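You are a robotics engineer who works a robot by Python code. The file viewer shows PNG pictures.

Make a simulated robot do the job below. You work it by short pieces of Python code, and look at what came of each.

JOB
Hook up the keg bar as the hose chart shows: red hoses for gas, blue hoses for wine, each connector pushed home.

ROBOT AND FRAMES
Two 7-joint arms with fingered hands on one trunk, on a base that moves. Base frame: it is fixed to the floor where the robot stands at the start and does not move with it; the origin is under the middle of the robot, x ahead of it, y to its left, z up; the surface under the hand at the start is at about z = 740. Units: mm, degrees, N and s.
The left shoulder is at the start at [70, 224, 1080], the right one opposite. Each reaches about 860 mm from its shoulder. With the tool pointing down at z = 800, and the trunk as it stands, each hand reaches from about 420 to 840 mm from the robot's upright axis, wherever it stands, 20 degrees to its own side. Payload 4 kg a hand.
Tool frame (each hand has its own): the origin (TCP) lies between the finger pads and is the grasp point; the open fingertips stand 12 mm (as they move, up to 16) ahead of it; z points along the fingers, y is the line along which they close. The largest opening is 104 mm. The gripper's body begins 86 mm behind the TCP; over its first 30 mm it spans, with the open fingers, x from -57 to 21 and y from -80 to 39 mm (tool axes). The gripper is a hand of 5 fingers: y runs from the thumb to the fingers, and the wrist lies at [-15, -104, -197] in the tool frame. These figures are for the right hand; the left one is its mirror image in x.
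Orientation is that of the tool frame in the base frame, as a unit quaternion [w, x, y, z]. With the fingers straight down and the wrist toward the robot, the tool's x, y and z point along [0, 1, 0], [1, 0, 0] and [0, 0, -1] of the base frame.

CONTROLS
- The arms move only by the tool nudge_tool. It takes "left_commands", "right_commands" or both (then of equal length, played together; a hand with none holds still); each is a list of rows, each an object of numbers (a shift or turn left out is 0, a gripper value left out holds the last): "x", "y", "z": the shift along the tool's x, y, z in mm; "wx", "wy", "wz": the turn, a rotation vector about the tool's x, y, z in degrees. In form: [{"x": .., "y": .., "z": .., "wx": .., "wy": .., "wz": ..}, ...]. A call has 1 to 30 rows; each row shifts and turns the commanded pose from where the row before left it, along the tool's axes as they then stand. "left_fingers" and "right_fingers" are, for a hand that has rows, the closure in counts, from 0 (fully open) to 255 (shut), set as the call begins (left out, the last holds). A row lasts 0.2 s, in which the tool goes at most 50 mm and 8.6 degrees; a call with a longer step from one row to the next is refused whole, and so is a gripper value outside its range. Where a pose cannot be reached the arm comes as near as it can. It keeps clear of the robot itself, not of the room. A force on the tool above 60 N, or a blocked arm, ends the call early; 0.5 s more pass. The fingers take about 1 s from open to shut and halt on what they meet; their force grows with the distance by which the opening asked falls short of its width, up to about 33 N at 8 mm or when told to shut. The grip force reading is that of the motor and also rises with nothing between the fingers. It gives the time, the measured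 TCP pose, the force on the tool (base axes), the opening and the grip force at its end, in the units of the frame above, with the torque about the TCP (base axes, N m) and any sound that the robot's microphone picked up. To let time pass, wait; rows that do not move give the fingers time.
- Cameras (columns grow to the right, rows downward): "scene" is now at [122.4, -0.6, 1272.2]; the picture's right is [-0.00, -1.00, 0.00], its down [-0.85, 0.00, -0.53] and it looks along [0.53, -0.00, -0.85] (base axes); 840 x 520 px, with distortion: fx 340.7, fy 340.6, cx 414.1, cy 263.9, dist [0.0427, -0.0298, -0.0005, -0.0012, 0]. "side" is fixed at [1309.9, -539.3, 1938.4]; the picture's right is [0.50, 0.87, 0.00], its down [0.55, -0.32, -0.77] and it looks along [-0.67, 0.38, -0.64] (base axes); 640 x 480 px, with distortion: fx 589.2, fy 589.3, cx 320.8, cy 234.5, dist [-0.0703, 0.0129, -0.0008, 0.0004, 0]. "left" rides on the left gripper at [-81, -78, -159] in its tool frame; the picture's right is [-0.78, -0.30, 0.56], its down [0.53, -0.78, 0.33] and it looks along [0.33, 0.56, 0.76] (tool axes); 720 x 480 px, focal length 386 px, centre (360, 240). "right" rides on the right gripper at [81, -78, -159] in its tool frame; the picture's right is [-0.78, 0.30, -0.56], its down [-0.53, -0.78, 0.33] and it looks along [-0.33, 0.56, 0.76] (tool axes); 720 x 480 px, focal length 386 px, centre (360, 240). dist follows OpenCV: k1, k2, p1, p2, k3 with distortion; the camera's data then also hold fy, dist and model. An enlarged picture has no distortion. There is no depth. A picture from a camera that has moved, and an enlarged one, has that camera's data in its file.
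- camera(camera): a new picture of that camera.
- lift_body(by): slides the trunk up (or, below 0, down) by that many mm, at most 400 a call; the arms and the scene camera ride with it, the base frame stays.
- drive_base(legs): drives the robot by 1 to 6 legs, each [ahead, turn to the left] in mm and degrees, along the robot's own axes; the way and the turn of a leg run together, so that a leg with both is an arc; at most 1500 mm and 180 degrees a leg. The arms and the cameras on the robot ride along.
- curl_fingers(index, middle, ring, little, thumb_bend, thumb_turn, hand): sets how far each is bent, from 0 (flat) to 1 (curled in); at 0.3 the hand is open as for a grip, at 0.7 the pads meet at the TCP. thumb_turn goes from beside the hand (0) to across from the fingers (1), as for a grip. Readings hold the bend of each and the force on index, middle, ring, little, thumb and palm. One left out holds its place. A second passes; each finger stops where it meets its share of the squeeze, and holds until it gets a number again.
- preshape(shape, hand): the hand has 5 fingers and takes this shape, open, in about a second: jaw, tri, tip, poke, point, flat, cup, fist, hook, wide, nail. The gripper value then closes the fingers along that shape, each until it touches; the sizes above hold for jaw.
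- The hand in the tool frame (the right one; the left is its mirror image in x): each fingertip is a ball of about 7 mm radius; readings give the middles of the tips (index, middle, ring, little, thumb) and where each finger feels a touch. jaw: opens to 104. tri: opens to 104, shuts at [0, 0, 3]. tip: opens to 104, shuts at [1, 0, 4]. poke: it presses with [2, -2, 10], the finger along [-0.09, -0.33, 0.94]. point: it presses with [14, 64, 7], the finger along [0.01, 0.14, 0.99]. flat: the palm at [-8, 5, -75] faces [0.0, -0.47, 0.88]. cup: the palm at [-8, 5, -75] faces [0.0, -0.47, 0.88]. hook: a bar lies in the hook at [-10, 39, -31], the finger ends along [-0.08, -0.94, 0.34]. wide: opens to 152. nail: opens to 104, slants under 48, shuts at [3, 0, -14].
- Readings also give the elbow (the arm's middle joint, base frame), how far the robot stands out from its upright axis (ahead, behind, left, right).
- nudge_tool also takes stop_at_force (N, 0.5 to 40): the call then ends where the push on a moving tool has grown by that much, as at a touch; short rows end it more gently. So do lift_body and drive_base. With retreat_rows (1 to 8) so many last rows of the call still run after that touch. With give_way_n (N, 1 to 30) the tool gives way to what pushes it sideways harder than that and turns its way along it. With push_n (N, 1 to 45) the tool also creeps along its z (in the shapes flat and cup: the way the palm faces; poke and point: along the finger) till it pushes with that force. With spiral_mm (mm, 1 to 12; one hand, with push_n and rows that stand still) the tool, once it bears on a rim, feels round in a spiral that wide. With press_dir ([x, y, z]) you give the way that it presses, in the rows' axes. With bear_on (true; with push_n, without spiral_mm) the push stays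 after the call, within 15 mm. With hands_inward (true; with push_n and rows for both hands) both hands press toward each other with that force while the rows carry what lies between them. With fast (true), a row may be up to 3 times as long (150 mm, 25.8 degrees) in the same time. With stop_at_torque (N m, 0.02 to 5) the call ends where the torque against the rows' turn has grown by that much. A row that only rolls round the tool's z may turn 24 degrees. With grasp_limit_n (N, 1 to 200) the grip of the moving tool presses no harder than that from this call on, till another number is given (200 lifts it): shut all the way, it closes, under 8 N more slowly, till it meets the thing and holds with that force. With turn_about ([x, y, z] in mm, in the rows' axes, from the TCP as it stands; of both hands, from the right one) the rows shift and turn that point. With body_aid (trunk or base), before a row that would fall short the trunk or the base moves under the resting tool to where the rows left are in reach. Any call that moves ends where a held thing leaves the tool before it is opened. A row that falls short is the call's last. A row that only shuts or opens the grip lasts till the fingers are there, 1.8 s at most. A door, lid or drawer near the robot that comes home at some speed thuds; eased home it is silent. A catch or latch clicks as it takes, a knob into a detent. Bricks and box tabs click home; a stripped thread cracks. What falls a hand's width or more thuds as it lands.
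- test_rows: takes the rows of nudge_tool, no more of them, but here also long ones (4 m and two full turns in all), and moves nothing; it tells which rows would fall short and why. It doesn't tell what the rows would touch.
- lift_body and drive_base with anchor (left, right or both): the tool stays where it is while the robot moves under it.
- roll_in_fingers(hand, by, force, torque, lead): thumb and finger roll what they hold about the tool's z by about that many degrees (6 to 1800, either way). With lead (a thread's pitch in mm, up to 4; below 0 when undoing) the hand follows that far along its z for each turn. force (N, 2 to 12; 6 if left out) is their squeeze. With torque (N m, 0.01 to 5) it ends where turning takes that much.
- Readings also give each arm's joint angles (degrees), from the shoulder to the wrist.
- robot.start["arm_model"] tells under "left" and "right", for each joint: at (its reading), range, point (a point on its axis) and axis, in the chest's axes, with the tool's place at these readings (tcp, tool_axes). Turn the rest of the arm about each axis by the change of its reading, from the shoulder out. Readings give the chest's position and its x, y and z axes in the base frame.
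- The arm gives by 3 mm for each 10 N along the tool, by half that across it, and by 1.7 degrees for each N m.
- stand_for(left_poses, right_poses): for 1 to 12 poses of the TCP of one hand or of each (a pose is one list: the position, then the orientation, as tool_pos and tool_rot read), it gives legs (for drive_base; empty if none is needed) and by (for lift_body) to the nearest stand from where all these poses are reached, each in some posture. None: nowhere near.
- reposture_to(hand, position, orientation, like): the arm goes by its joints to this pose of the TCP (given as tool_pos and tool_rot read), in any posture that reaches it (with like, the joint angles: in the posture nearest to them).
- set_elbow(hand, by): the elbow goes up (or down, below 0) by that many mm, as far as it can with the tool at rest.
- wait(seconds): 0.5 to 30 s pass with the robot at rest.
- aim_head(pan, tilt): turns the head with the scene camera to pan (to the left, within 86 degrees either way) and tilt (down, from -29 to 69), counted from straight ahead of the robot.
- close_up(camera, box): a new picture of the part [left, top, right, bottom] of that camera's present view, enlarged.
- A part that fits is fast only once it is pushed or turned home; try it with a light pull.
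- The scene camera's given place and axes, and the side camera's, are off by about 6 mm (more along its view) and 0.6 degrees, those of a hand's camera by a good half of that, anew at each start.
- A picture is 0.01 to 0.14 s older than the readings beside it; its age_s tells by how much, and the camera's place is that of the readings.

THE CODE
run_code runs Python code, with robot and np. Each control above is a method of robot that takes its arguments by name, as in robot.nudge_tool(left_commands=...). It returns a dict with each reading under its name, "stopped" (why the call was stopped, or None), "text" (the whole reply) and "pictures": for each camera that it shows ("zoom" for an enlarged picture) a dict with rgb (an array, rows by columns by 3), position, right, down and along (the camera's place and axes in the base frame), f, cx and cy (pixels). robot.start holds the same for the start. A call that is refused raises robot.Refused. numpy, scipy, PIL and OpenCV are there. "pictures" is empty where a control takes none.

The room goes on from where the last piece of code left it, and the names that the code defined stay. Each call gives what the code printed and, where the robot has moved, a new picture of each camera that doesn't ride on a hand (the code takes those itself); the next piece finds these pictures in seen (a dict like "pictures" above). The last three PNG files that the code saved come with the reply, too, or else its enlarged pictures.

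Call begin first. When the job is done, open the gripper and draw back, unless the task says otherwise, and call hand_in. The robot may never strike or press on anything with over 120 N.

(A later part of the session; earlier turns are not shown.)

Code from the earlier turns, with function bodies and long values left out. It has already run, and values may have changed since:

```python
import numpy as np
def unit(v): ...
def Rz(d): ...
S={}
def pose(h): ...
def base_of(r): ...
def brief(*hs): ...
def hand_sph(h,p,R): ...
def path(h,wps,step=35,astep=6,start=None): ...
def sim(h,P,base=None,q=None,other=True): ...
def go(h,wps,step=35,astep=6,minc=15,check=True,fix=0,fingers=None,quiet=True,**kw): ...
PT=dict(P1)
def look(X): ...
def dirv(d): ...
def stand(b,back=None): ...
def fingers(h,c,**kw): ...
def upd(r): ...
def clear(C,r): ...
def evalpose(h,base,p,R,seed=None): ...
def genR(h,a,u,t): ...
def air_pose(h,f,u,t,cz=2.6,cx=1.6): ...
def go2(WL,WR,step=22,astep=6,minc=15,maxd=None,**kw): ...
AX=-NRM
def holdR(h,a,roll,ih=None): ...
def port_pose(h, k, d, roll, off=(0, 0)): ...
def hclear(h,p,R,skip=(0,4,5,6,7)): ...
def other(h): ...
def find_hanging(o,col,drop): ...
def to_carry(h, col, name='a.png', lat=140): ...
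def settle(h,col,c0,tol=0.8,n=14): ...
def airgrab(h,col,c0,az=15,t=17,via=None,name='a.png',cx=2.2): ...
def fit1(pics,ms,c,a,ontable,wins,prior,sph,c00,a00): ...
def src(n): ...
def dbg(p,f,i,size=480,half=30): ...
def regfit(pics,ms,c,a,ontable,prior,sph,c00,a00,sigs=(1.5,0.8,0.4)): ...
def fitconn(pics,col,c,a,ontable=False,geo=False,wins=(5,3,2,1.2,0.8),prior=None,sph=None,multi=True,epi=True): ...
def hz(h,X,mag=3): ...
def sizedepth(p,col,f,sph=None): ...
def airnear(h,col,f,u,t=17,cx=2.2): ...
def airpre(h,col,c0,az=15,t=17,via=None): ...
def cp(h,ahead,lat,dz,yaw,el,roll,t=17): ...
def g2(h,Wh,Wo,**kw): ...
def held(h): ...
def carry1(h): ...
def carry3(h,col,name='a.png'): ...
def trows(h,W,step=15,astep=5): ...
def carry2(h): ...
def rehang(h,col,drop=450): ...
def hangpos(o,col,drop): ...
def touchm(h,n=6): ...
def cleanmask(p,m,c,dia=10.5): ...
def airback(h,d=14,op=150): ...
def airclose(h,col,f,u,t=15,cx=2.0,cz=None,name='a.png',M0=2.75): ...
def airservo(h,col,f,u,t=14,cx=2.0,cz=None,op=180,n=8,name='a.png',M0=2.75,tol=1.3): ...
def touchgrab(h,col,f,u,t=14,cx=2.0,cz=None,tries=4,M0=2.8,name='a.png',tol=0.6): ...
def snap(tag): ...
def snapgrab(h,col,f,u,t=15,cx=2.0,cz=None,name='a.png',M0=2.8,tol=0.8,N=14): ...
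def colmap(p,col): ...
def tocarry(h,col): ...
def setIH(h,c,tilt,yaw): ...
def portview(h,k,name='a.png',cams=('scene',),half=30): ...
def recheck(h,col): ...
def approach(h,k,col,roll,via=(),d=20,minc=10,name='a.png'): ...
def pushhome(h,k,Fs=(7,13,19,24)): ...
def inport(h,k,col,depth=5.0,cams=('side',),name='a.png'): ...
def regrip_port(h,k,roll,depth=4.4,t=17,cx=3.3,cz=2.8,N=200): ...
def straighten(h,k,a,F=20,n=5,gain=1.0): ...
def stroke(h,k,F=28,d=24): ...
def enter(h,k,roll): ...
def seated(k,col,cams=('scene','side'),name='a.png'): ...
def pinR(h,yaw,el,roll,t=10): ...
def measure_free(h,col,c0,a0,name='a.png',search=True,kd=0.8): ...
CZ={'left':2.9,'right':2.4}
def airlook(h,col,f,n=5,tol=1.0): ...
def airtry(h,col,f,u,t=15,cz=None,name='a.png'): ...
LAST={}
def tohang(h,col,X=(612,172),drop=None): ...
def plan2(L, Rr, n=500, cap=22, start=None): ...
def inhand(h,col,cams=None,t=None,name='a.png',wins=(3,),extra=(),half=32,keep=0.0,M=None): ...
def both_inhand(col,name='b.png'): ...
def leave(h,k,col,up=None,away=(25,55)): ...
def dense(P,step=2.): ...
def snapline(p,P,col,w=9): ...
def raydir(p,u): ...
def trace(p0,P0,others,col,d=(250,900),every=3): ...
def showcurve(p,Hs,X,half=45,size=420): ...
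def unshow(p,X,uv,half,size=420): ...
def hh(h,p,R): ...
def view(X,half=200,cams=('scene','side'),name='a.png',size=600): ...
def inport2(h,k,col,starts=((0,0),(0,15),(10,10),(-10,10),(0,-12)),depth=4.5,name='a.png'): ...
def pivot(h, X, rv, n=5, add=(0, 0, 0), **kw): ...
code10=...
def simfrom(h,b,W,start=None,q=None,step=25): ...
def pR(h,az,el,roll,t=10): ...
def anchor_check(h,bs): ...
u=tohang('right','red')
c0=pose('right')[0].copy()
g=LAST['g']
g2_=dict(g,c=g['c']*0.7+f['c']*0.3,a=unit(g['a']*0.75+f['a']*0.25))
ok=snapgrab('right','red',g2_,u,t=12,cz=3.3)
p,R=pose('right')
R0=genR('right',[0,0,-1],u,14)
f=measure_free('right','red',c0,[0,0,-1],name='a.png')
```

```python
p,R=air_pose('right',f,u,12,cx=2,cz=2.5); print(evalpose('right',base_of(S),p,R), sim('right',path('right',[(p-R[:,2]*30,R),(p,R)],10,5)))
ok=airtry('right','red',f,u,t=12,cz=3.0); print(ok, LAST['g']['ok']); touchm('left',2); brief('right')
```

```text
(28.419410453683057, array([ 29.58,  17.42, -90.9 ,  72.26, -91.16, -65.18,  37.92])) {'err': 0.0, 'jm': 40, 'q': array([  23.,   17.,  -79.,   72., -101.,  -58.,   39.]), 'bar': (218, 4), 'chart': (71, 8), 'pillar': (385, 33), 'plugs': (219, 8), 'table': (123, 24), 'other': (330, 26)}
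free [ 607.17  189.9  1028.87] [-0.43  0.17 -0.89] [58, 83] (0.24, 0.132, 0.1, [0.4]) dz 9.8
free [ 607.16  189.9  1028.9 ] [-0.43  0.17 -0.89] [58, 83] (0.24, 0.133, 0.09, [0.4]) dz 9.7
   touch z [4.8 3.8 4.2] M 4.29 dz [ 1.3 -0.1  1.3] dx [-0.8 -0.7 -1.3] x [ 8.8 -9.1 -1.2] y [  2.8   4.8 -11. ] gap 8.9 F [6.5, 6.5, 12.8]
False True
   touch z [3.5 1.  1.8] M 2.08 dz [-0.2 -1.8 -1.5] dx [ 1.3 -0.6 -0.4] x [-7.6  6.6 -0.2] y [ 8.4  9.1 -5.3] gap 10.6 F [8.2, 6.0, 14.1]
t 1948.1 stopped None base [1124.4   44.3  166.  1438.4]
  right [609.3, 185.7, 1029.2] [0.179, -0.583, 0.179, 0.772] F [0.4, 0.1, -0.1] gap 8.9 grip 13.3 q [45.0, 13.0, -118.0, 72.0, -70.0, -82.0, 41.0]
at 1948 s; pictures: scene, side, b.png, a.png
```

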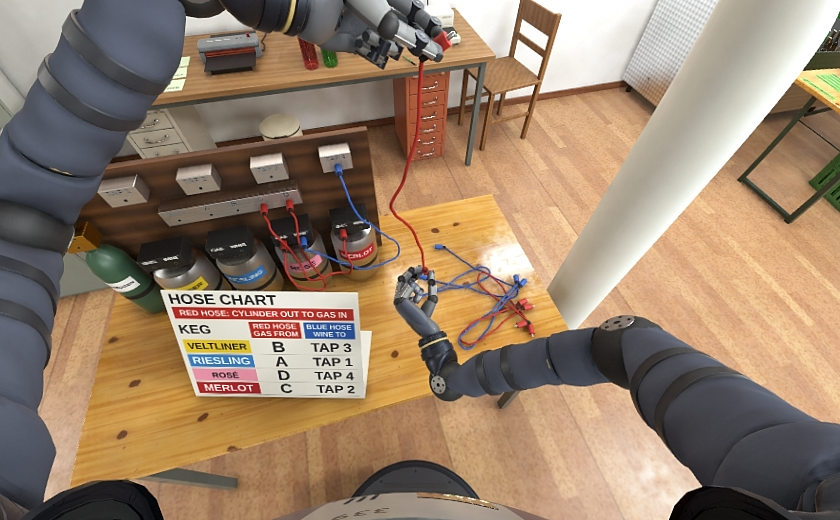

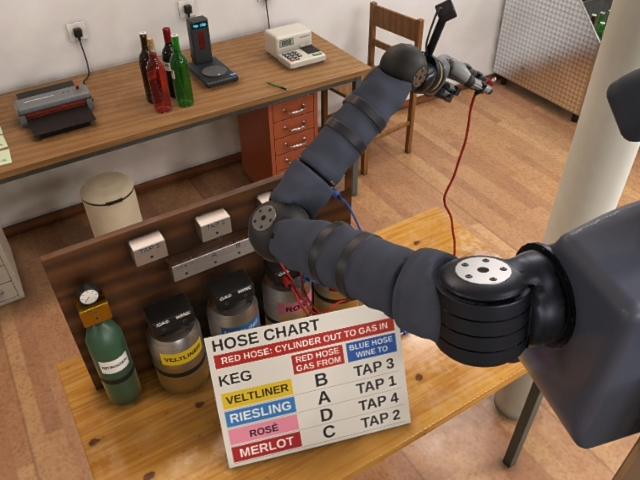

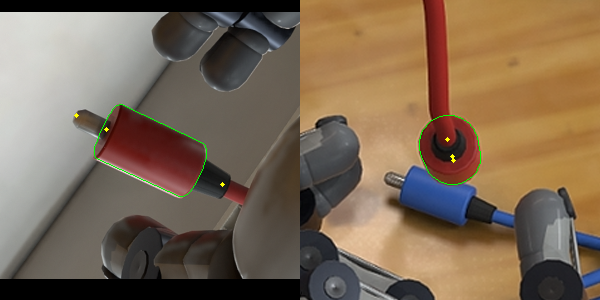

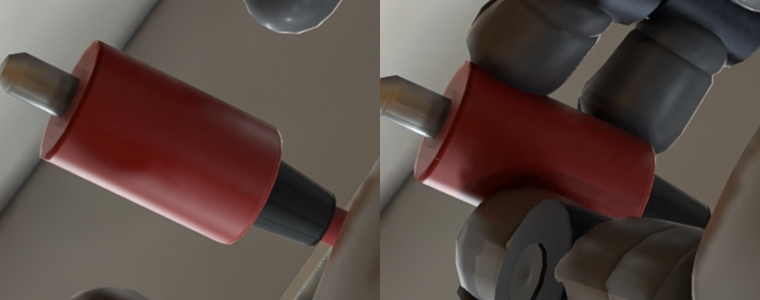

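```python
airback('right',12); upd(robot.wait(seconds=1.5))
ok=airtry('right','red',LAST['g'],u,t=13,cz=2.2); print(ok, LAST['g']['ok']); touchm('left',3); brief('right')
```

```text
free [ 609.86  191.51 1030.01] [-0.37  0.26 -0.89] [62, 77] (0.17, 0.1, 0.07, [-0.4]) dz 4.7
free [ 609.75  191.5  1030.11] [-0.37  0.26 -0.89] [62, 77] (0.18, 0.1, 0.04, [-0.4]) dz 4.0
   touch z [3.8 0.9 2.3] M 2.33 dz [ 0.  -2.5 -0.9] dx [-0.5 -1.1  0.3] x [ 7.9 -9.2  0.1] y [ 7.1  7.1 -7.1] gap 11.2 F [7.6, 4.4, 12.3]
True True
   touch z [3.9 1.3 3.2] M 2.82 dz [ 1.  -2.7  0.7] dx [ 0.4 -1.1 -0.4] x [-7.7  6.7 -0.4] y [ 8.7  8.9 -6.3] gap 10.1 F [7.5, 6.0, 13.4]
t 1966.9 stopped None base [1124.4   44.3  166.  1438.4]
  right [610.8, 188.8, 1032.4] [0.214, -0.602, 0.134, 0.758] F [0.4, -0.6, 0.7] gap 11.2 grip 14.0 q [47.0, 16.0, -118.0, 77.0, -66.0, -78.0, 33.0]
at 1967 s; pictures: scene, side, b.png, a.png
```

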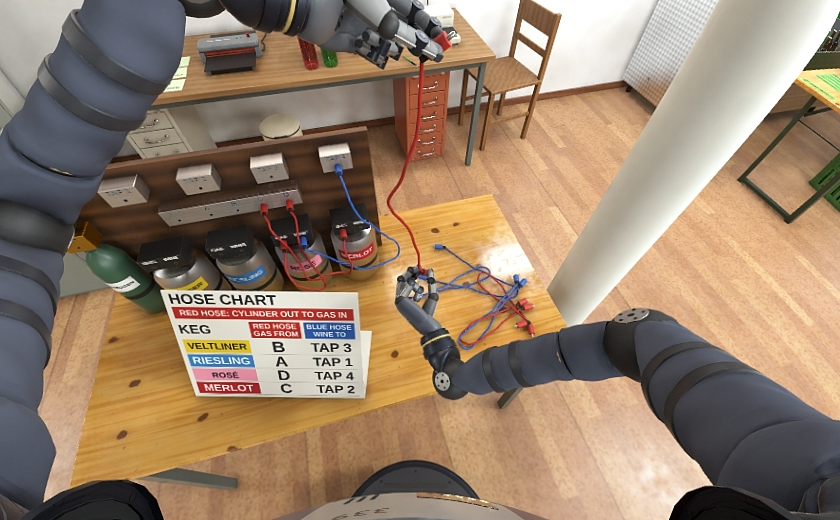

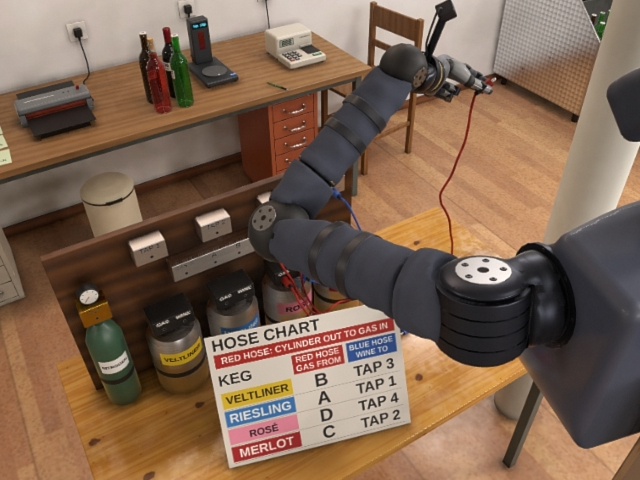

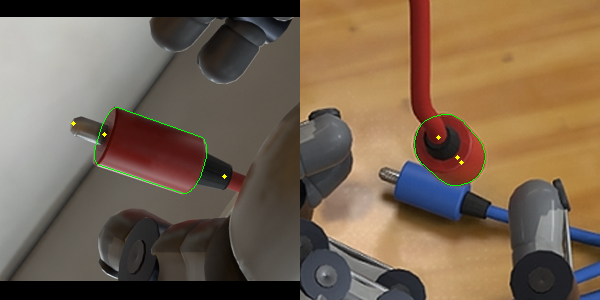

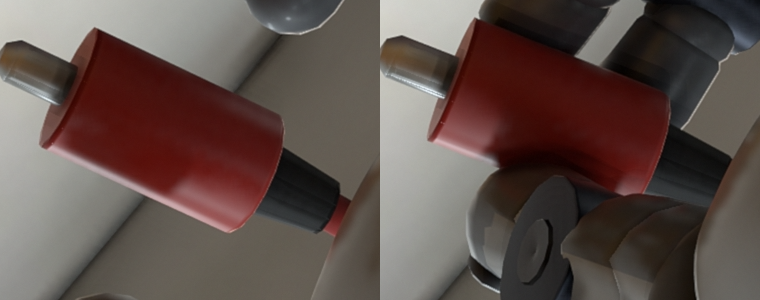

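```python
def autograb(h,col,f,u,t=13,cz=3.0,lo=2.95,hi=3.9,n=4,first_back=False):
    for i in range(n):
        if i or first_back: airback(h,12); upd(robot.wait(seconds=1.5))
        airtry(h,col,f,u,t=t,cz=cz); f=LAST['g']
        if not f['ok']: print('no fit'); return False
        M=touchm(h,5)
        if M is None: print('missed'); return False
        print('try',i,'cz',round(cz,2),'M',round(M,2))
        if lo<=M<=hi: CZ[h]=cz; return True
        cz+=np.clip((3.45-M)*0.55,-0.8,0.8)
        if not held(other(h)): return False
    return False
code10+='\n'+'''
def autograb(h,col,f,u,t=13,cz=3.0,lo=2.95,hi=3.9,n=4,first_back=False):
    for i in range(n):
        if i or first_back: airback(h,12); upd(robot.wait(seconds=1.5))
        airtry(h,col,f,u,t=t,cz=cz); f=LAST['g']
        if not f['ok']: print('no fit'); return False
        M=touchm(h,5)
        if M is None: print('missed'); return False
        print('try',i,'cz',round(cz,2),'M',round(M,2))
        if lo<=M<=hi: CZ[h]=cz; return True
        cz+=np.clip((3.45-M)*0.55,-0.8,0.8)
        if not held(other(h)): return False
    return False
'''
ok=autograb('right','red',LAST['g'],u,t=13,cz=2.85,n=3,first_back=True); print(ok); touchm('left',3)
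```

```text
free [ 612.18  191.11 1029.22] [-0.34  0.31 -0.89] [62, 74] (0.21, 0.111, 0.08, [0.2]) dz 7.0
free [ 612.23  191.11 1029.2 ] [-0.34  0.31 -0.89] [62, 74] (0.21, 0.114, 0.1, [0.1]) dz 7.0
   touch z [5.1 3.1 3.8] M 4.00 dz [ 2.1 -0.9  0.5] dx [-0.7  0.2 -0.5] x [ 7.6 -9.  -0. ] y [  5.8   5.7 -10.3] gap 9.8 F [5.3, 6.5, 12.4]
   touch z [5.7 3.1 3.5] M 4.09 dz [ 2.8 -0.5  0.2] dx [-0.1 -0.1 -0.5] x [ 8.1 -8.4 -0. ] y [  5.3   5.7 -10.1] gap 9.8 F [4.9, 7.4, 12.7]
try 0 cz 2.85 M 4.09
free [ 611.04  191.44 1030.65] [-0.38  0.25 -0.89] [66, 77] (0.28, 0.131, 0.05, [-0.4]) dz 10.7
free [ 610.96  191.44 1030.73] [-0.38  0.26 -0.89] [63, 77] (0.28, 0.132, 0.08, [-0.3]) dz 10.6
   touch z [3.8 3.9 3.1] M 3.58 dz [-0.3 -1.2 -0.5] dx [-0.1 -0.6  0.1] x [ 8.9 -8.   1. ] y [  6.    5.2 -10. ] gap 9.4 F [6.9, 6.4, 13.2]
   touch z [4.  4.  2.9] M 3.64 dz [-0.1 -1.1 -0.7] dx [ 0.1 -0.6 -0.2] x [ 9.1 -8.   0.7] y [ 6.1  5.3 -9.7] gap 9.4 F [6.8, 6.3, 13.3]
try 1 cz 2.5 M 3.64
True
   touch z [4.  1.9 3.2] M 3.02 dz [-0.  -1.3 -0. ] dx [-0.2 -1.1 -0.6] x [-8.2  6.6 -0.1] y [ 8.2  9.1 -6.2] gap 8.3 F [7.8, 5.6, 13.4]
at 2007 s; pictures: scene, side, b.png, a.png
```

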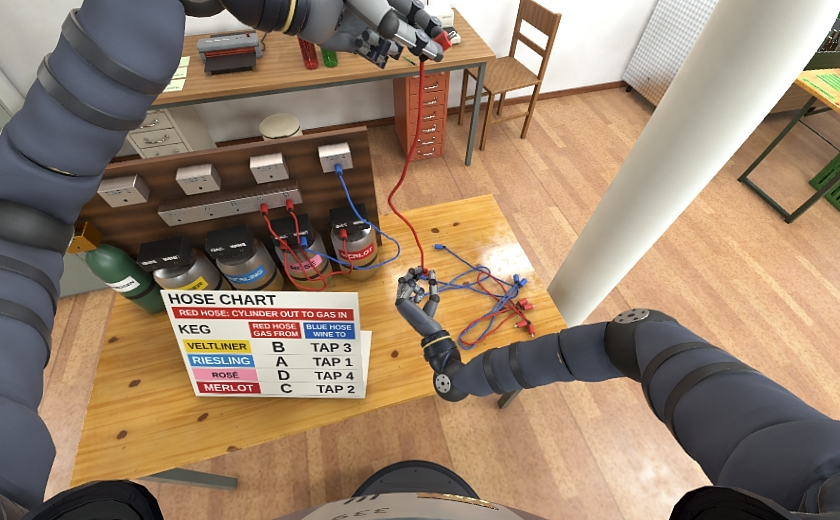

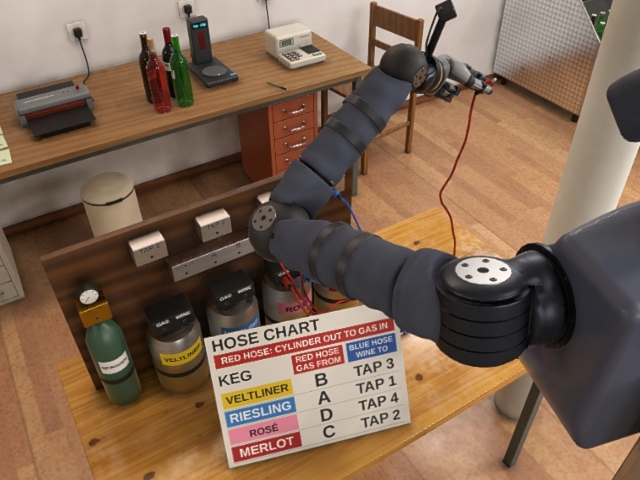

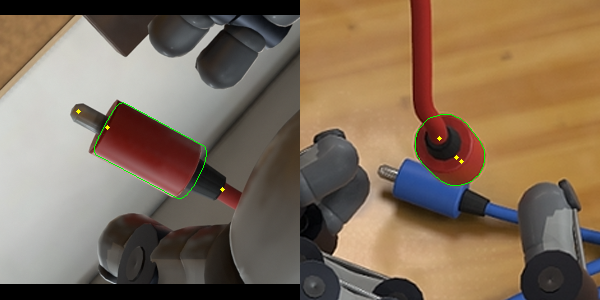

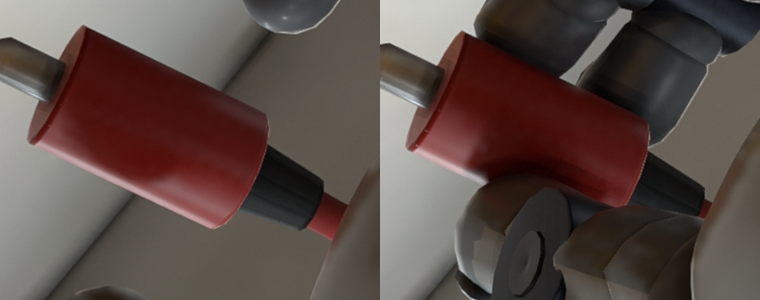

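```python
ok=tocarry('right','red'); print(ok)
```

```text
touch z [3.9 1.6 3. ] M 2.83 dz [-0.1 -1.6 -0.3] dx [ 0.2 -1.  -1. ] x [-7.8  6.8 -0.4] y [ 7.9  9.2 -6. ] gap 8.3 F [7.8, 5.5, 13.3]
   touch z [3.6 4.  2.8] M 3.45 dz [-0.1 -1.1 -0.8] dx [ 0.1 -0.5  0. ] x [10.1 -7.9  1. ] y [  5.7   5.8 -10. ] gap 9.2 F [6.1, 7.0, 13.2]
   touch z [3.9 2.  3.2] M 3.02 dz [ 0.1 -2.3 -0.4] dx [-0.2 -0.6 -1.2] x [-9.2  8.7 -0.6] y [ 8.3  8.  -6.4] gap 8.6 F [7.4, 5.3, 13.2]
   touch z [4.2 3.6 3.3] M 3.68 dz [ 0.2 -0.7  0.2] dx [-1.3  0.7 -0.6] x [ 8.6 -7.8 -0.2] y [ 5.8  6.  -9.1] gap 9.4 F [6.2, 6.7, 12.8]
   gap 8.6 F [7.4, 5.3, 0.0, 0.0, 13.2, 0.1] d [[-0.3, -5.0, 0.4], [-0.9, -4.2, -2.0], [-0.7, 4.9, 0.2]] touch [[-9.3, 8.1, 4.2], [8.4, 7.9, 2.3], [0.3, -6.3, 3.3]]
   gap 9.3 F [6.6, 5.9, 0.1, 0.0, 12.6, 0.0] d [[-0.6, -4.4, 1.0], [-0.4, -5.0, 0.6], [-0.6, 5.6, -0.1]] touch [[9.3, 5.9, 5.0], [-9.9, 6.2, 4.4], [0.5, -8.9, 3.1]]
left c [-2.5   1.16  2.45] tilt 25.0 yaw -4.5 tip [-22.34  -0.55  11.69] [53, 15] (0.18, 0.053, 0.32, [-1.3])
right c [ 3.03 -0.9   5.42] tilt 11.8 yaw -2.5 tip [24.49 -1.87  9.92] [33, 17] (0.25, 0.121, 0.63, [-2.5])
True
at 2026 s; pictures: scene, side, a.png
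```

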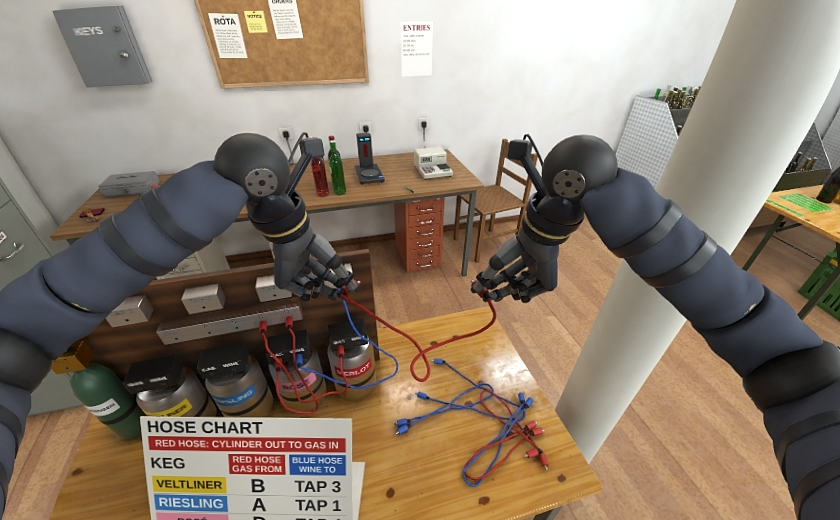

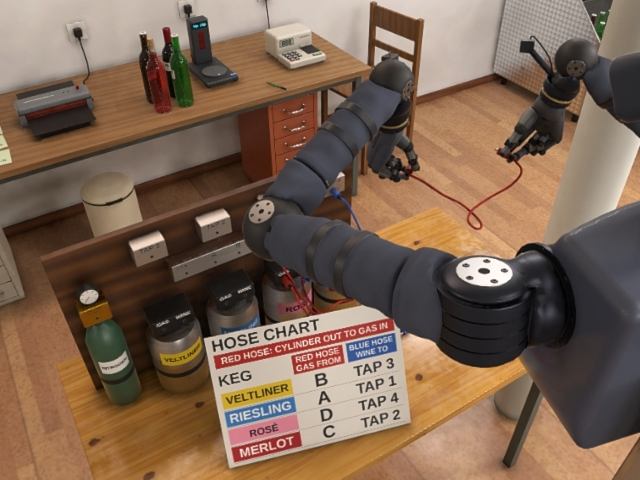

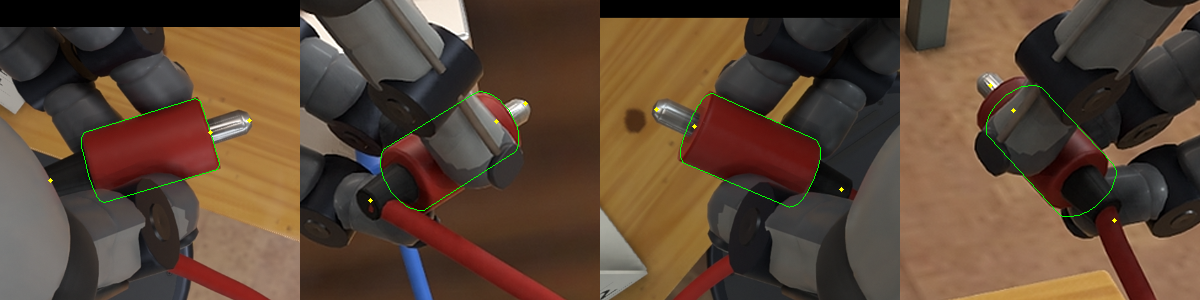

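```python
both_inhand('red')
for ro in (0,10,20,30,40,50,60):
    print('L@A',ro,hclear('left',*port_pose('left','A',-8.7,ro)),'  R@RiG',hclear('right',*port_pose('right','RiG',-8.7,ro)),hclear('right',*port_pose('right','RiG',22,ro))['chart'])
for ro in (0,10,20,30,40):
    print('R@A',ro,hclear('right',*port_pose('right','A',-8.7,ro)),'  L@RiG',hclear('left',*port_pose('left','RiG',-8.7,ro)))
```

```text
touch z [4.1 1.8 2.8] M 2.91 dz [ 0.3 -2.5 -0.3] dx [-0.1 -0.1 -1.1] x [-9.1  9.2 -0.1] y [ 8.   8.  -6.3] gap 8.6 F [7.5, 5.4, 13.2]
left c [-2.46  1.18  2.5 ] tilt 25.3 yaw -4.3 tip [-22.25  -0.48  11.85] [53, 15] (0.18, 0.052, 0.24, [-1.2])
   touch z [4.1 3.8 3. ] M 3.66 dz [0.  0.  0.3] dx [ 0.5  0.6 -0.4] x [10.  -8.9  0.7] y [ 6.2  5.7 -9.8] gap 9.5 F [7.4, 5.9, 13.3]
right c [ 3.28 -1.24  4.98] tilt 11.6 yaw -2.7 tip [24.75 -2.28  9.4 ] [33, 18] (0.21, 0.099, 0.07, [-1.8])
L@A 0 {'bar': (13, 1), 'chart': (114, 17), 'plugs': (67, 2)}   R@RiG {'bar': (-4, 24), 'chart': (54, 19), 'plugs': (89, 14)} (30, 17)
L@A 10 {'bar': (13, 1), 'chart': (109, 17), 'plugs': (77, 2)}   R@RiG {'bar': (7, 8), 'chart': (58, 19), 'plugs': (78, 14)} (30, 17)
L@A 20 {'bar': (13, 1), 'chart': (104, 17), 'plugs': (83, 1)}   R@RiG {'bar': (-1, 24), 'chart': (60, 19), 'plugs': (70, 14)} (31, 17)
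L@A 30 {'bar': (13, 1), 'chart': (98, 17), 'plugs': (89, 1)}   R@RiG {'bar': (-2, 24), 'chart': (61, 19), 'plugs': (66, 14)} (33, 17)
L@A 40 {'bar': (13, 1), 'chart': (93, 17), 'plugs': (95, 1)}   R@RiG {'bar': (-5, 24), 'chart': (62, 19), 'plugs': (61, 14)} (34, 19)
L@A 50 {'bar': (13, 1), 'chart': (88, 17), 'plugs': (102, 1)}   R@RiG {'bar': (6, 8), 'chart': (62, 19), 'plugs': (51, 14)} (33, 19)
L@A 60 {'bar': (13, 1), 'chart': (84, 17), 'plugs': (108, 1)}   R@RiG {'bar': (2, 24), 'chart': (64, 19), 'plugs': (45, 14)} (34, 19)
R@A 0 {'bar': (8, 14), 'chart': (134, 13), 'plugs': (70, 8)}   L@RiG {'bar': (13, 1), 'chart': (27, 17), 'plugs': (87, 3)}
R@A 10 {'bar': (7, 8), 'chart': (135, 12), 'plugs': (60, 8)}   L@RiG {'bar': (13, 1), 'chart': (25, 17), 'plugs': (96, 2)}
R@A 20 {'bar': (7, 8), 'chart': (134, 12), 'plugs': (52, 8)}   L@RiG {'bar': (13, 1), 'chart': (24, 17), 'plugs': (102, 2)}
R@A 30 {'bar': (7, 8), 'chart': (133, 12), 'plugs': (46, 8)}   L@RiG {'bar': (13, 1), 'chart': (24, 19), 'plugs': (111, 2)}
R@A 40 {'bar': (7, 8), 'chart': (132, 12), 'plugs': (35, 14)}   L@RiG {'bar': (14, 1), 'chart': (19, 19), 'plugs': (120, 2)}
at 2030 s; pictures: scene, side, b.png
```

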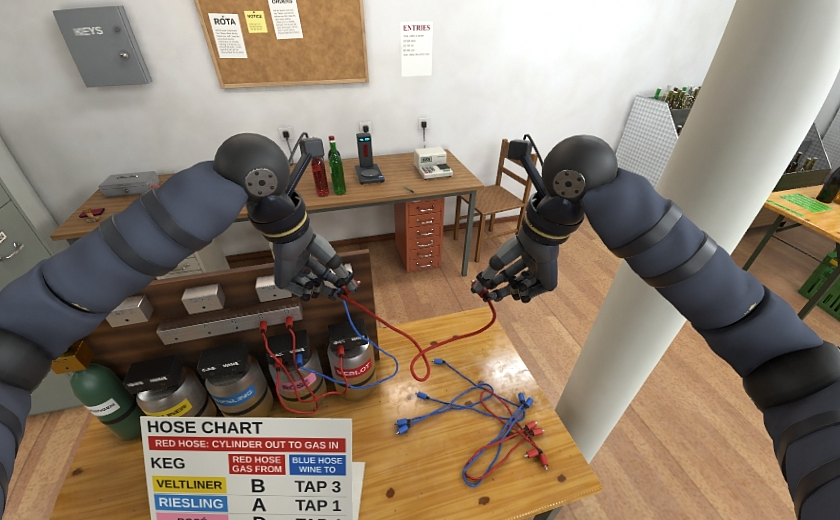

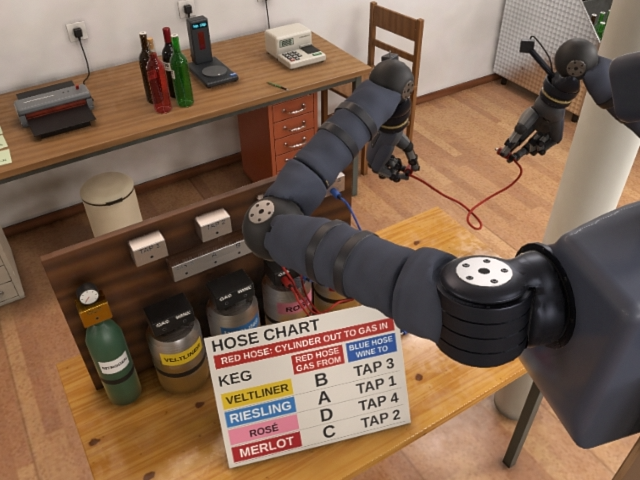

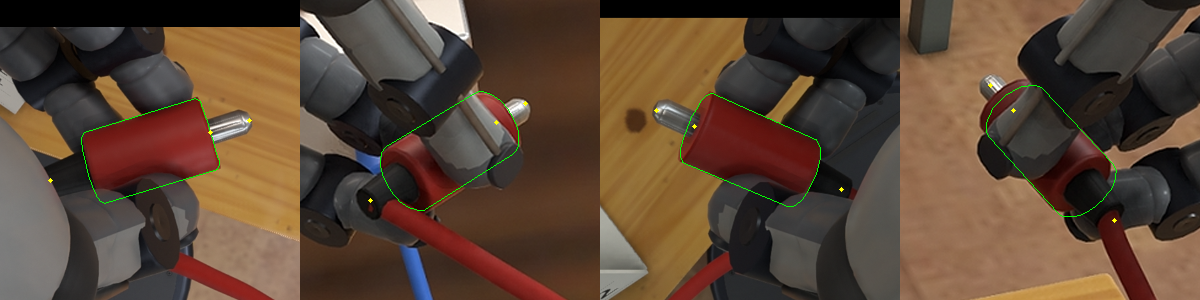

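```python
def camclear(h,p,R):
    C,r=hand_sph(h,p,R); return {k:v[0] for k,v in clear(C[20:],r[20:]).items() if k in('bar','plugs')}
for ro in (4,7,10,13,16,46,50,54): print(ro,camclear('right',*port_pose('right','RiG',-8.7,ro)))
bb=plan2(('A',35),('RiG',10)); bb2=plan2(('A',35),('RiG',50))
```

```text
4 {'bar': 3, 'plugs': 157}
7 {'bar': 11, 'plugs': 152}
10 {'bar': 16, 'plugs': 146}
13 {'bar': 9, 'plugs': 141}
16 {'bar': 3, 'plugs': 135}
46 {'bar': 0, 'plugs': 79}
50 {'bar': 10, 'plugs': 73}
54 {'bar': 16, 'plugs': 65}
stand [ 985. -304.  179. 1401.] [(11, [54, 0, -59, 65, 27, -92, 161]), (11, [46, 0, -53, 76, 18, -99, 160]), (12, [63, 1, -91, 60, 47, -96, 159]), (11, [57, 4, -84, 71, 38, -104, 161])]
stand [ 993. -195.  183. 1419.] [(20, [50, 9, -56, 71, 28, -89, 152]), (19, [41, 9, -48, 81, 19, -96, 151]), (20, [51, 9, -71, 64, 52, -69, 152]), (20, [39, 9, -58, 75, 38, -77, 151])]
at 2030 s; pictures: none, as the robot has not moved
```

```python
bb=plan2(('A',35),('RiG',53),start=(995,-195,183,1415)); stand(bb); both_inhand('red')
WL=[port_pose('left','A',75,35,off=(0,60))]; WR=[(np.array([480,-60,1190.]),holdR('right',dirv(190),45))]
r=go2(WL,WR,step=18,minc=20); touchm('left',2); touchm('right',2); look(PT['A'])
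```

```text
stand [ 982. -193.  182. 1435.] [(20, [46, 9, -51, 73, 24, -89, 151]), (20, [39, 10, -48, 83, 19, -95, 151]), (20, [48, 9, -71, 64, 52, -64, 151]), (20, [37, 9, -58, 75, 39, -73, 150])]
drive clear [(162, False), (163, True)] end 165
base [978.7, -198.0, -177.8]
   touch z [4.1 2.  2.9] M 3.01 dz [ 0.3 -2.3 -0.2] dx [-0.2 -0.4 -0.9] x [-9.2  8.9  0.1] y [ 7.8  7.9 -5.6] gap 8.5 F [7.3, 5.2, 13.0]
left c [-2.95  1.43  2.55] tilt 26.4 yaw -3.9 tip [-22.56  -0.07  12.3 ] [50, 20] (0.18, 0.056, 0.04, [-0.5])
   touch z [4.  3.8 2.9] M 3.58 dz [-0.1  0.2 -0.2] dx [0.5 0.1 0.7] x [ 9.1 -9.   0.3] y [ 6.2  5.7 -9.3] gap 10.0 F [7.2, 6.2, 13.6]
right c [ 4.41 -1.84  3.13] tilt 12.7 yaw -0.7 tip [25.82 -2.12  7.97] [41, 25] (0.21, 0.087, 0.23, [-0.4])
   touch z [5.2 2.2 3.4] M 3.62 dz [ 1.8 -2.2  0.3] dx [ 1.5 -1.5 -1. ] x [-8.6  7.8  0. ] y [ 8.2  8.1 -5.9] gap 7.0 F [7.6, 5.7, 13.5]
   touch z [3.8 3.7 3.6] M 3.67 dz [-0.3  0.4  0.4] dx [0.8 0.3 0.4] x [ 9.4 -9.1  0. ] y [ 6.2  5.8 -9.4] gap 10.1 F [6.9, 6.6, 13.5]
at 2048 s; pictures: scene, side, b.png
```

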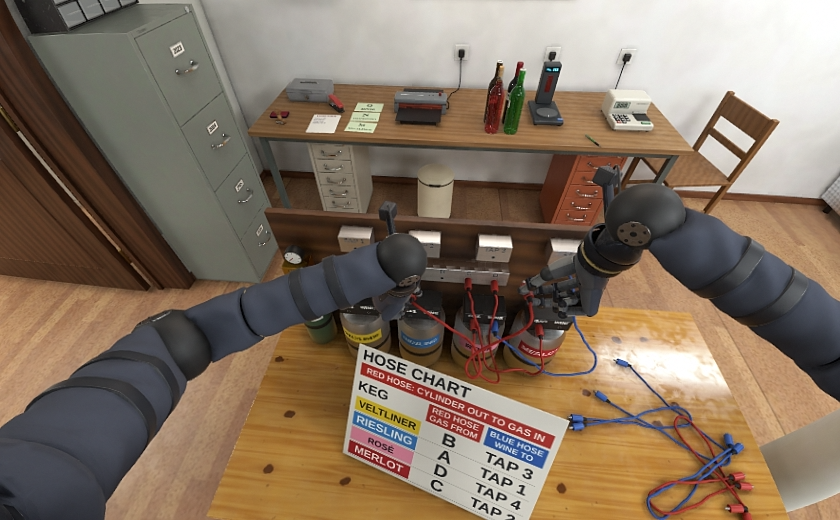

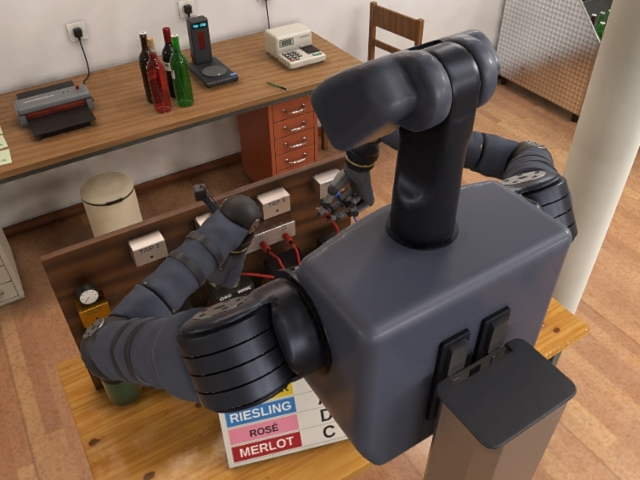

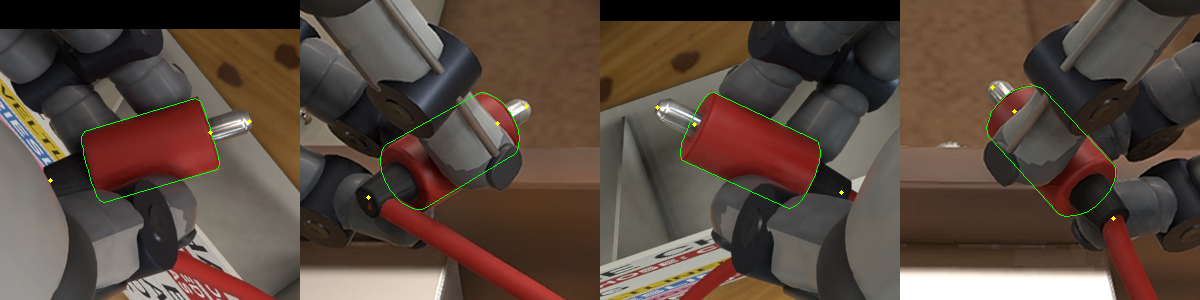

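```python
h,k='left','A'
f=approach(h,k,'red',35,name='b.png'); ims=portview(h,k,name='a.png'); touchm('left',2); touchm('right',2)
```

```text
t 2050.9 stopped None base [ 979.1 -197.5 -177.9 1439.5]
  left [380.0, -263.5, 1035.3] [-0.285, 0.928, 0.113, -0.212] F [0.5, -0.7, -0.2] gap 8.8 grip 14.0 q [47.0, 15.0, -62.0, 81.0, 29.0, -88.0, 161.0]
left c [-3.32  1.4   2.6 ] tilt 26.0 yaw -5.1 tip [-22.97  -0.54  12.19] [43] (0.25, 0.091, 0.82, [])
(array([18.95,  0.09, -2.35]), array([0.69, 1.14]))
   touch z [4.4 2.7 2.8] M 3.28 dz [ 0.6 -1.6 -0.4] dx [ 0.9 -1.1 -1.3] x [-8.   8.2 -0.3] y [ 8.9  8.4 -5.6] gap 8.8 F [8.2, 5.2, 14.0]
   touch z [4.  4.2 3.1] M 3.77 dz [0.5 0.8 0.1] dx [-1.2  0.5  0.5] x [ 8.2 -9.  -0.8] y [ 5.1  6.4 -9.8] gap 8.9 F [6.9, 6.3, 13.3]
at 2052 s; pictures: scene, side, a.png
```

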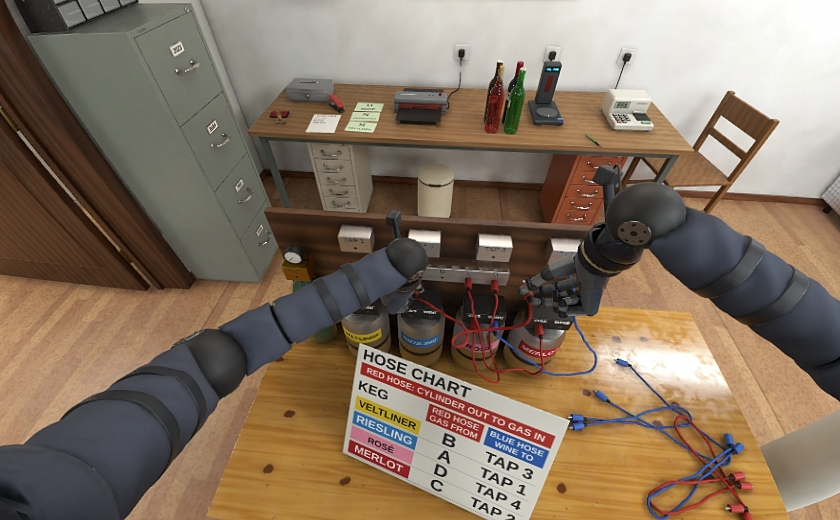

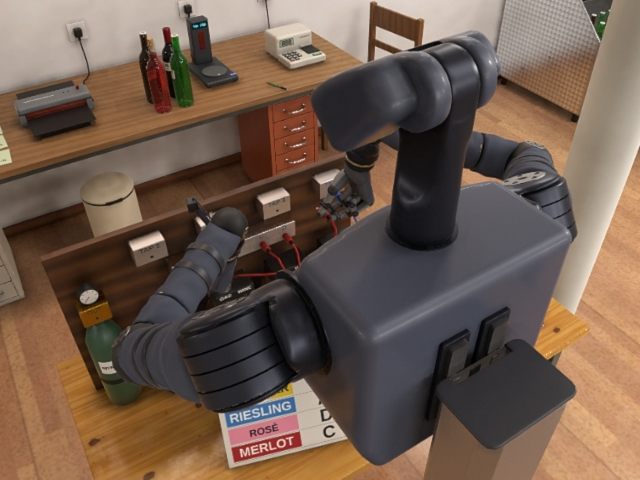

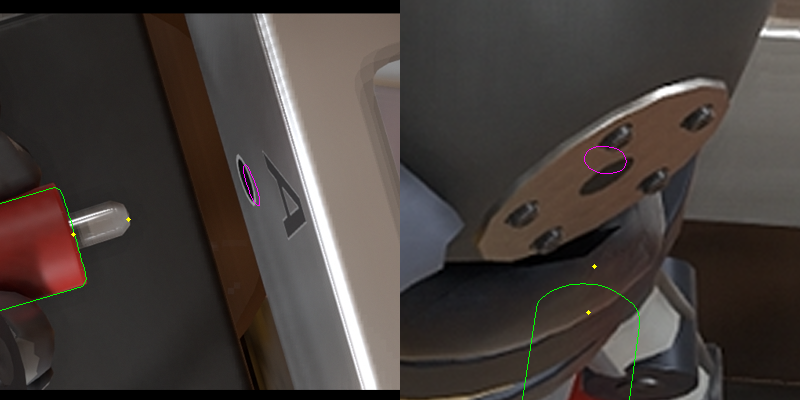

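```python
ok=enter(h,k,35); print(ok)
if ok:
    sn=stroke(h,k,F=16,d=14); print(sn); portview(h,k,name='b.png',cams=()); touchm(h,2)
touchm('right',2)
```

```text
aligned [ 2.59 -0.98  0.06]
aligned [ 3.32 -0.27  0.98]
feel [-2.26 -0.79  0.53] [0.13 0.16] [0.0, 0.4, 1.3] True
7 [] [5.2, -1.3, 1.7] [-3.41 -0.36  1.03]
   touch z [4.  2.2 1.9] M 2.70 dz [-0.8 -1.6 -0.3] dx [-0.2 -0.8 -0.4] x [-8.1  9.1  0.5] y [ 8.7  7.8 -5.3] gap 8.4 F [13.0, 8.2, 19.5]
True
stroke snap False [17.4, -2.0, -0.3] [-11.53  -1.29  -0.07] [[-8.0, 12.6, 3.4], [10.8, 12.8, 5.2], [3.4, -10.6, 3.7]] [19.4, 8.6, 0.0, 0.0, 20.3, 0.0]
True
   touch z [7.  2.8 2.2] M 3.97 dz [ 3.3 -2.2 -1. ] dx [-0.9 -0.1 -1.6] x [-8.4  9.4  2. ] y [ 9.6  9.2 -6.4] gap 6.8 F [19.7, 10.4, 19.9]
   touch z [4. 4. 3.] M 3.67 dz [-0.4  0.3 -0.5] dx [0.3 1.4 0.4] x [ 9.  -8.2  0.2] y [ 5.1  6.4 -9.8] gap 9.0 F [7.0, 6.8, 13.5]
at 2064 s; pictures: scene, side, a.png, b.png
```

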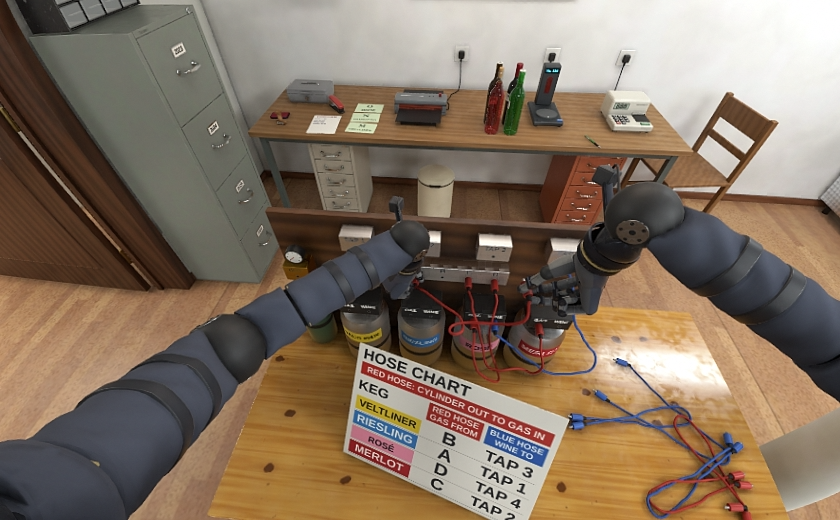

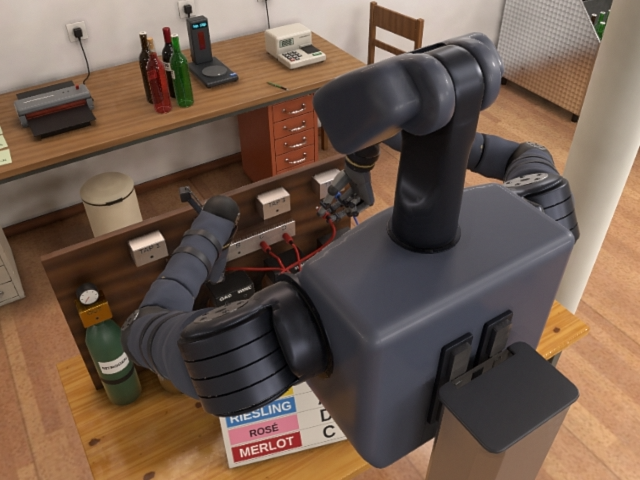

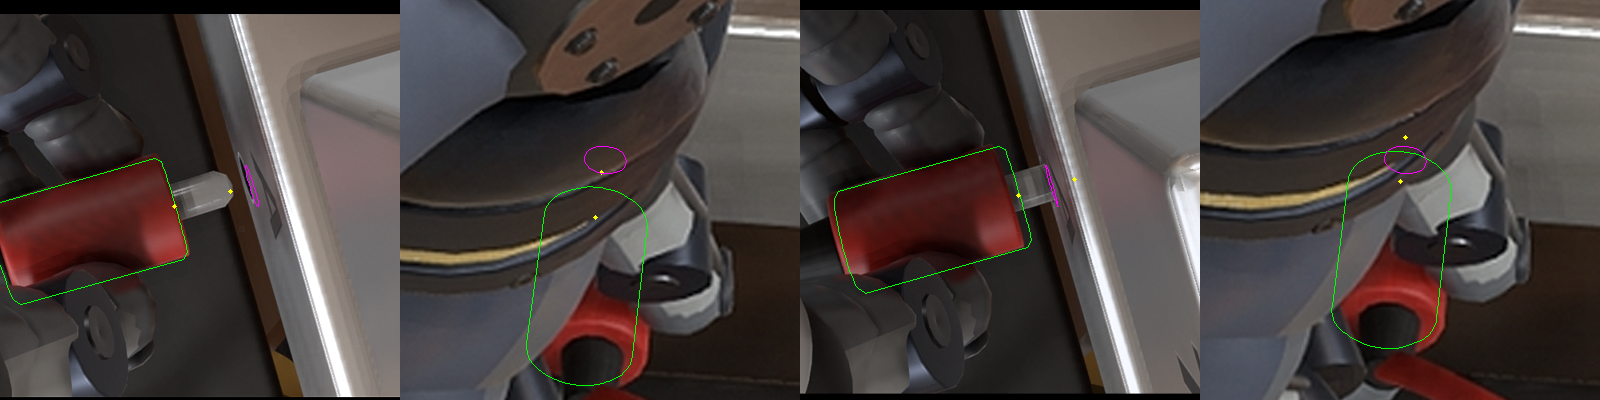

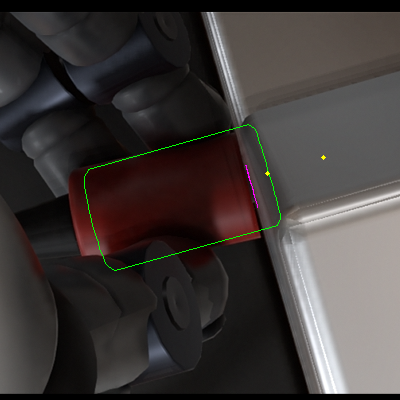

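```python
ok=leave(h,k,'red'); print(ok); touchm('right',3); view([420,-190,1040],half=190)
```

```text
pull [] [-2.7, -2.9, 0.1] [-9.17  0.21  1.55]
out []
released True
A seated: out 11.7 right 1.1 up 0.1 [49, 67]
True
   touch z [4.  3.9 3. ] M 3.63 dz [-0.3 -0.1 -0.2] dx [ 0.2  0.1 -0.3] x [ 8.9 -8.2  1. ] y [ 5.8  6.2 -8.8] gap 8.3 F [6.0, 7.5, 13.0]
at 2083 s; pictures: scene, side, c.png, a.png
```

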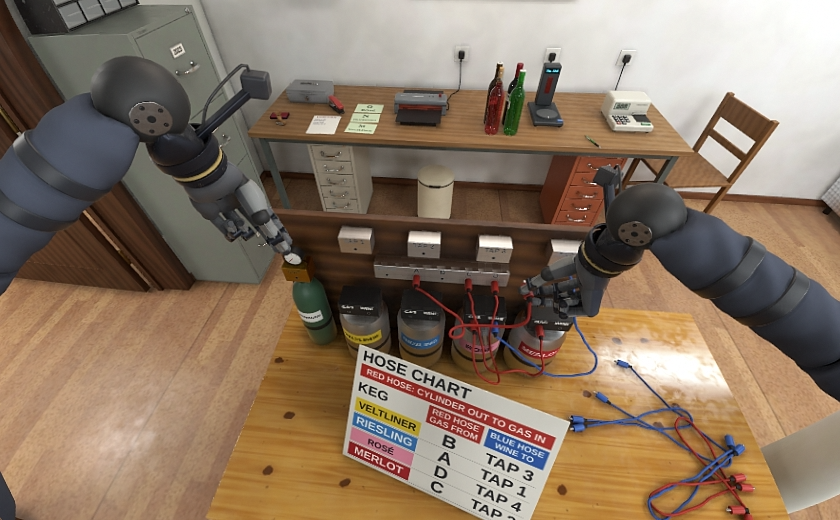

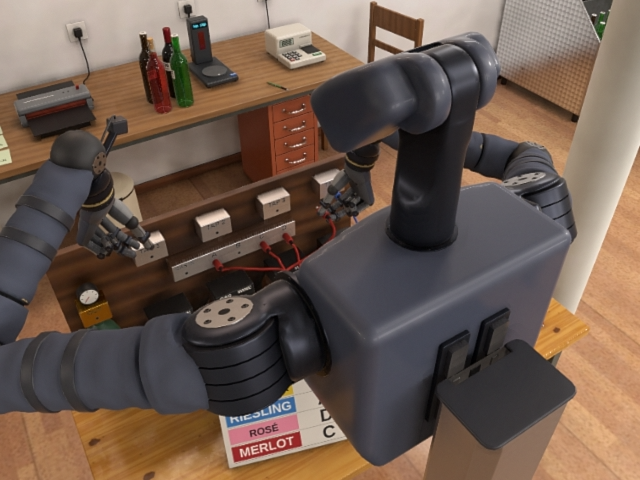

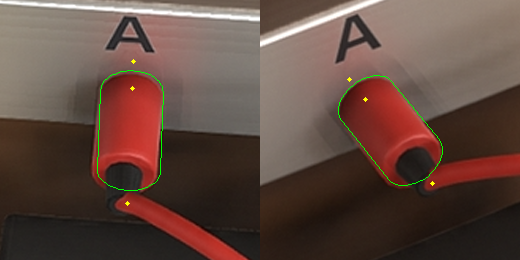

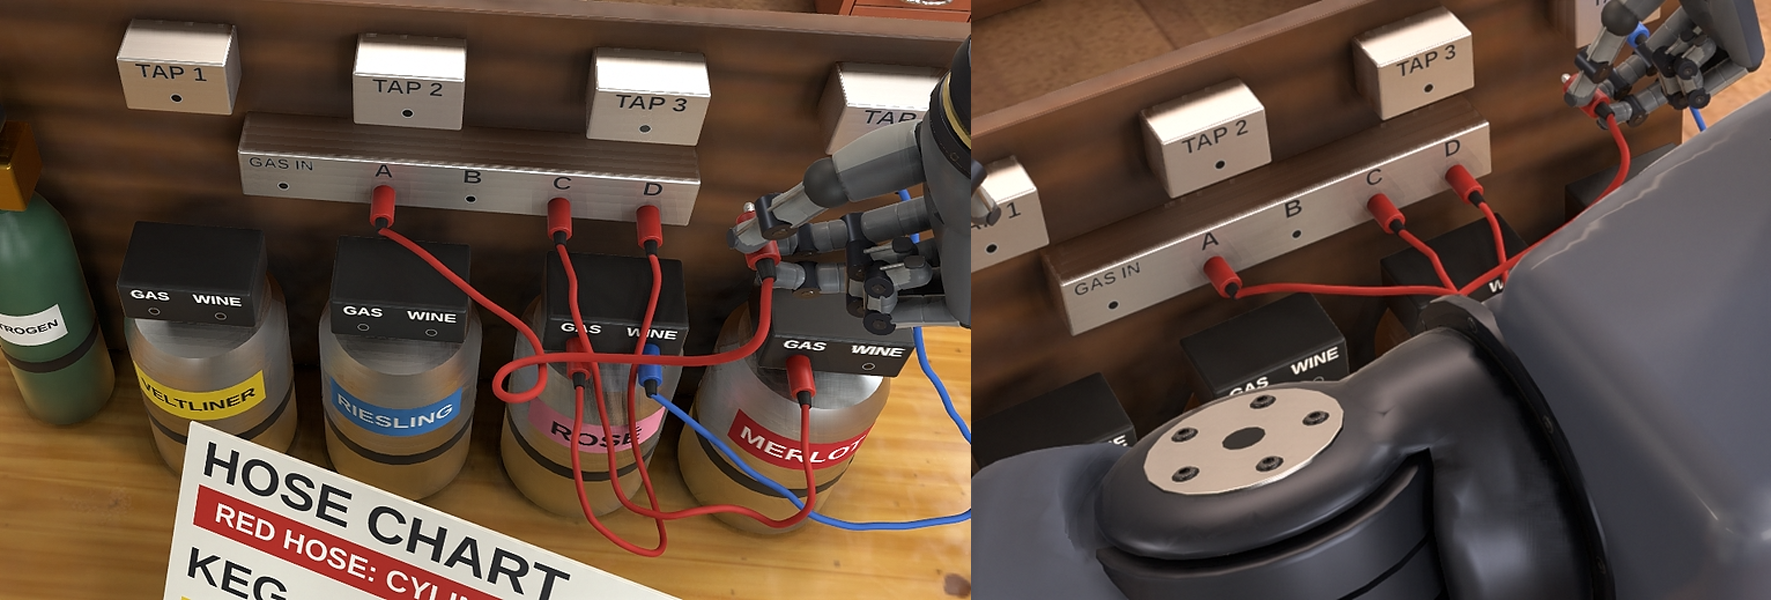

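```python
h,k='right','RiG'; ro=53
W=[(np.array([480,-200,1200.]),holdR(h,AX,ro)),(np.array([455,-330,1170.]),holdR(h,AX,ro)),(np.array([445,-345,1090.]),holdR(h,AX,ro))]
print(sim(h,path(h,W,15,5)))
r=go(h,W,step=14,minc=15); touchm(h,2); view([420,-270,1020],half=170)
```

```text
{'err': 0.0, 'jm': 3, 'q': array([ 41.,  -3., -49.,  81.,  31., -92., 154.]), 'bar': (90, 4), 'chart': (76, 12), 'pillar': (378, 33), 'plugs': (78, 8), 'table': (324, 7), 'other': (120, 41)}
   touch z [4.1 3.4 3.4] M 3.62 dz [ 0.1 -0.6  0.4] dx [-0.   1.   0.2] x [ 8.6 -8.   0.4] y [  5.5   5.2 -10. ] gap 9.1 F [6.2, 7.0, 13.0]
at 2090 s; pictures: scene, side, a.png
```

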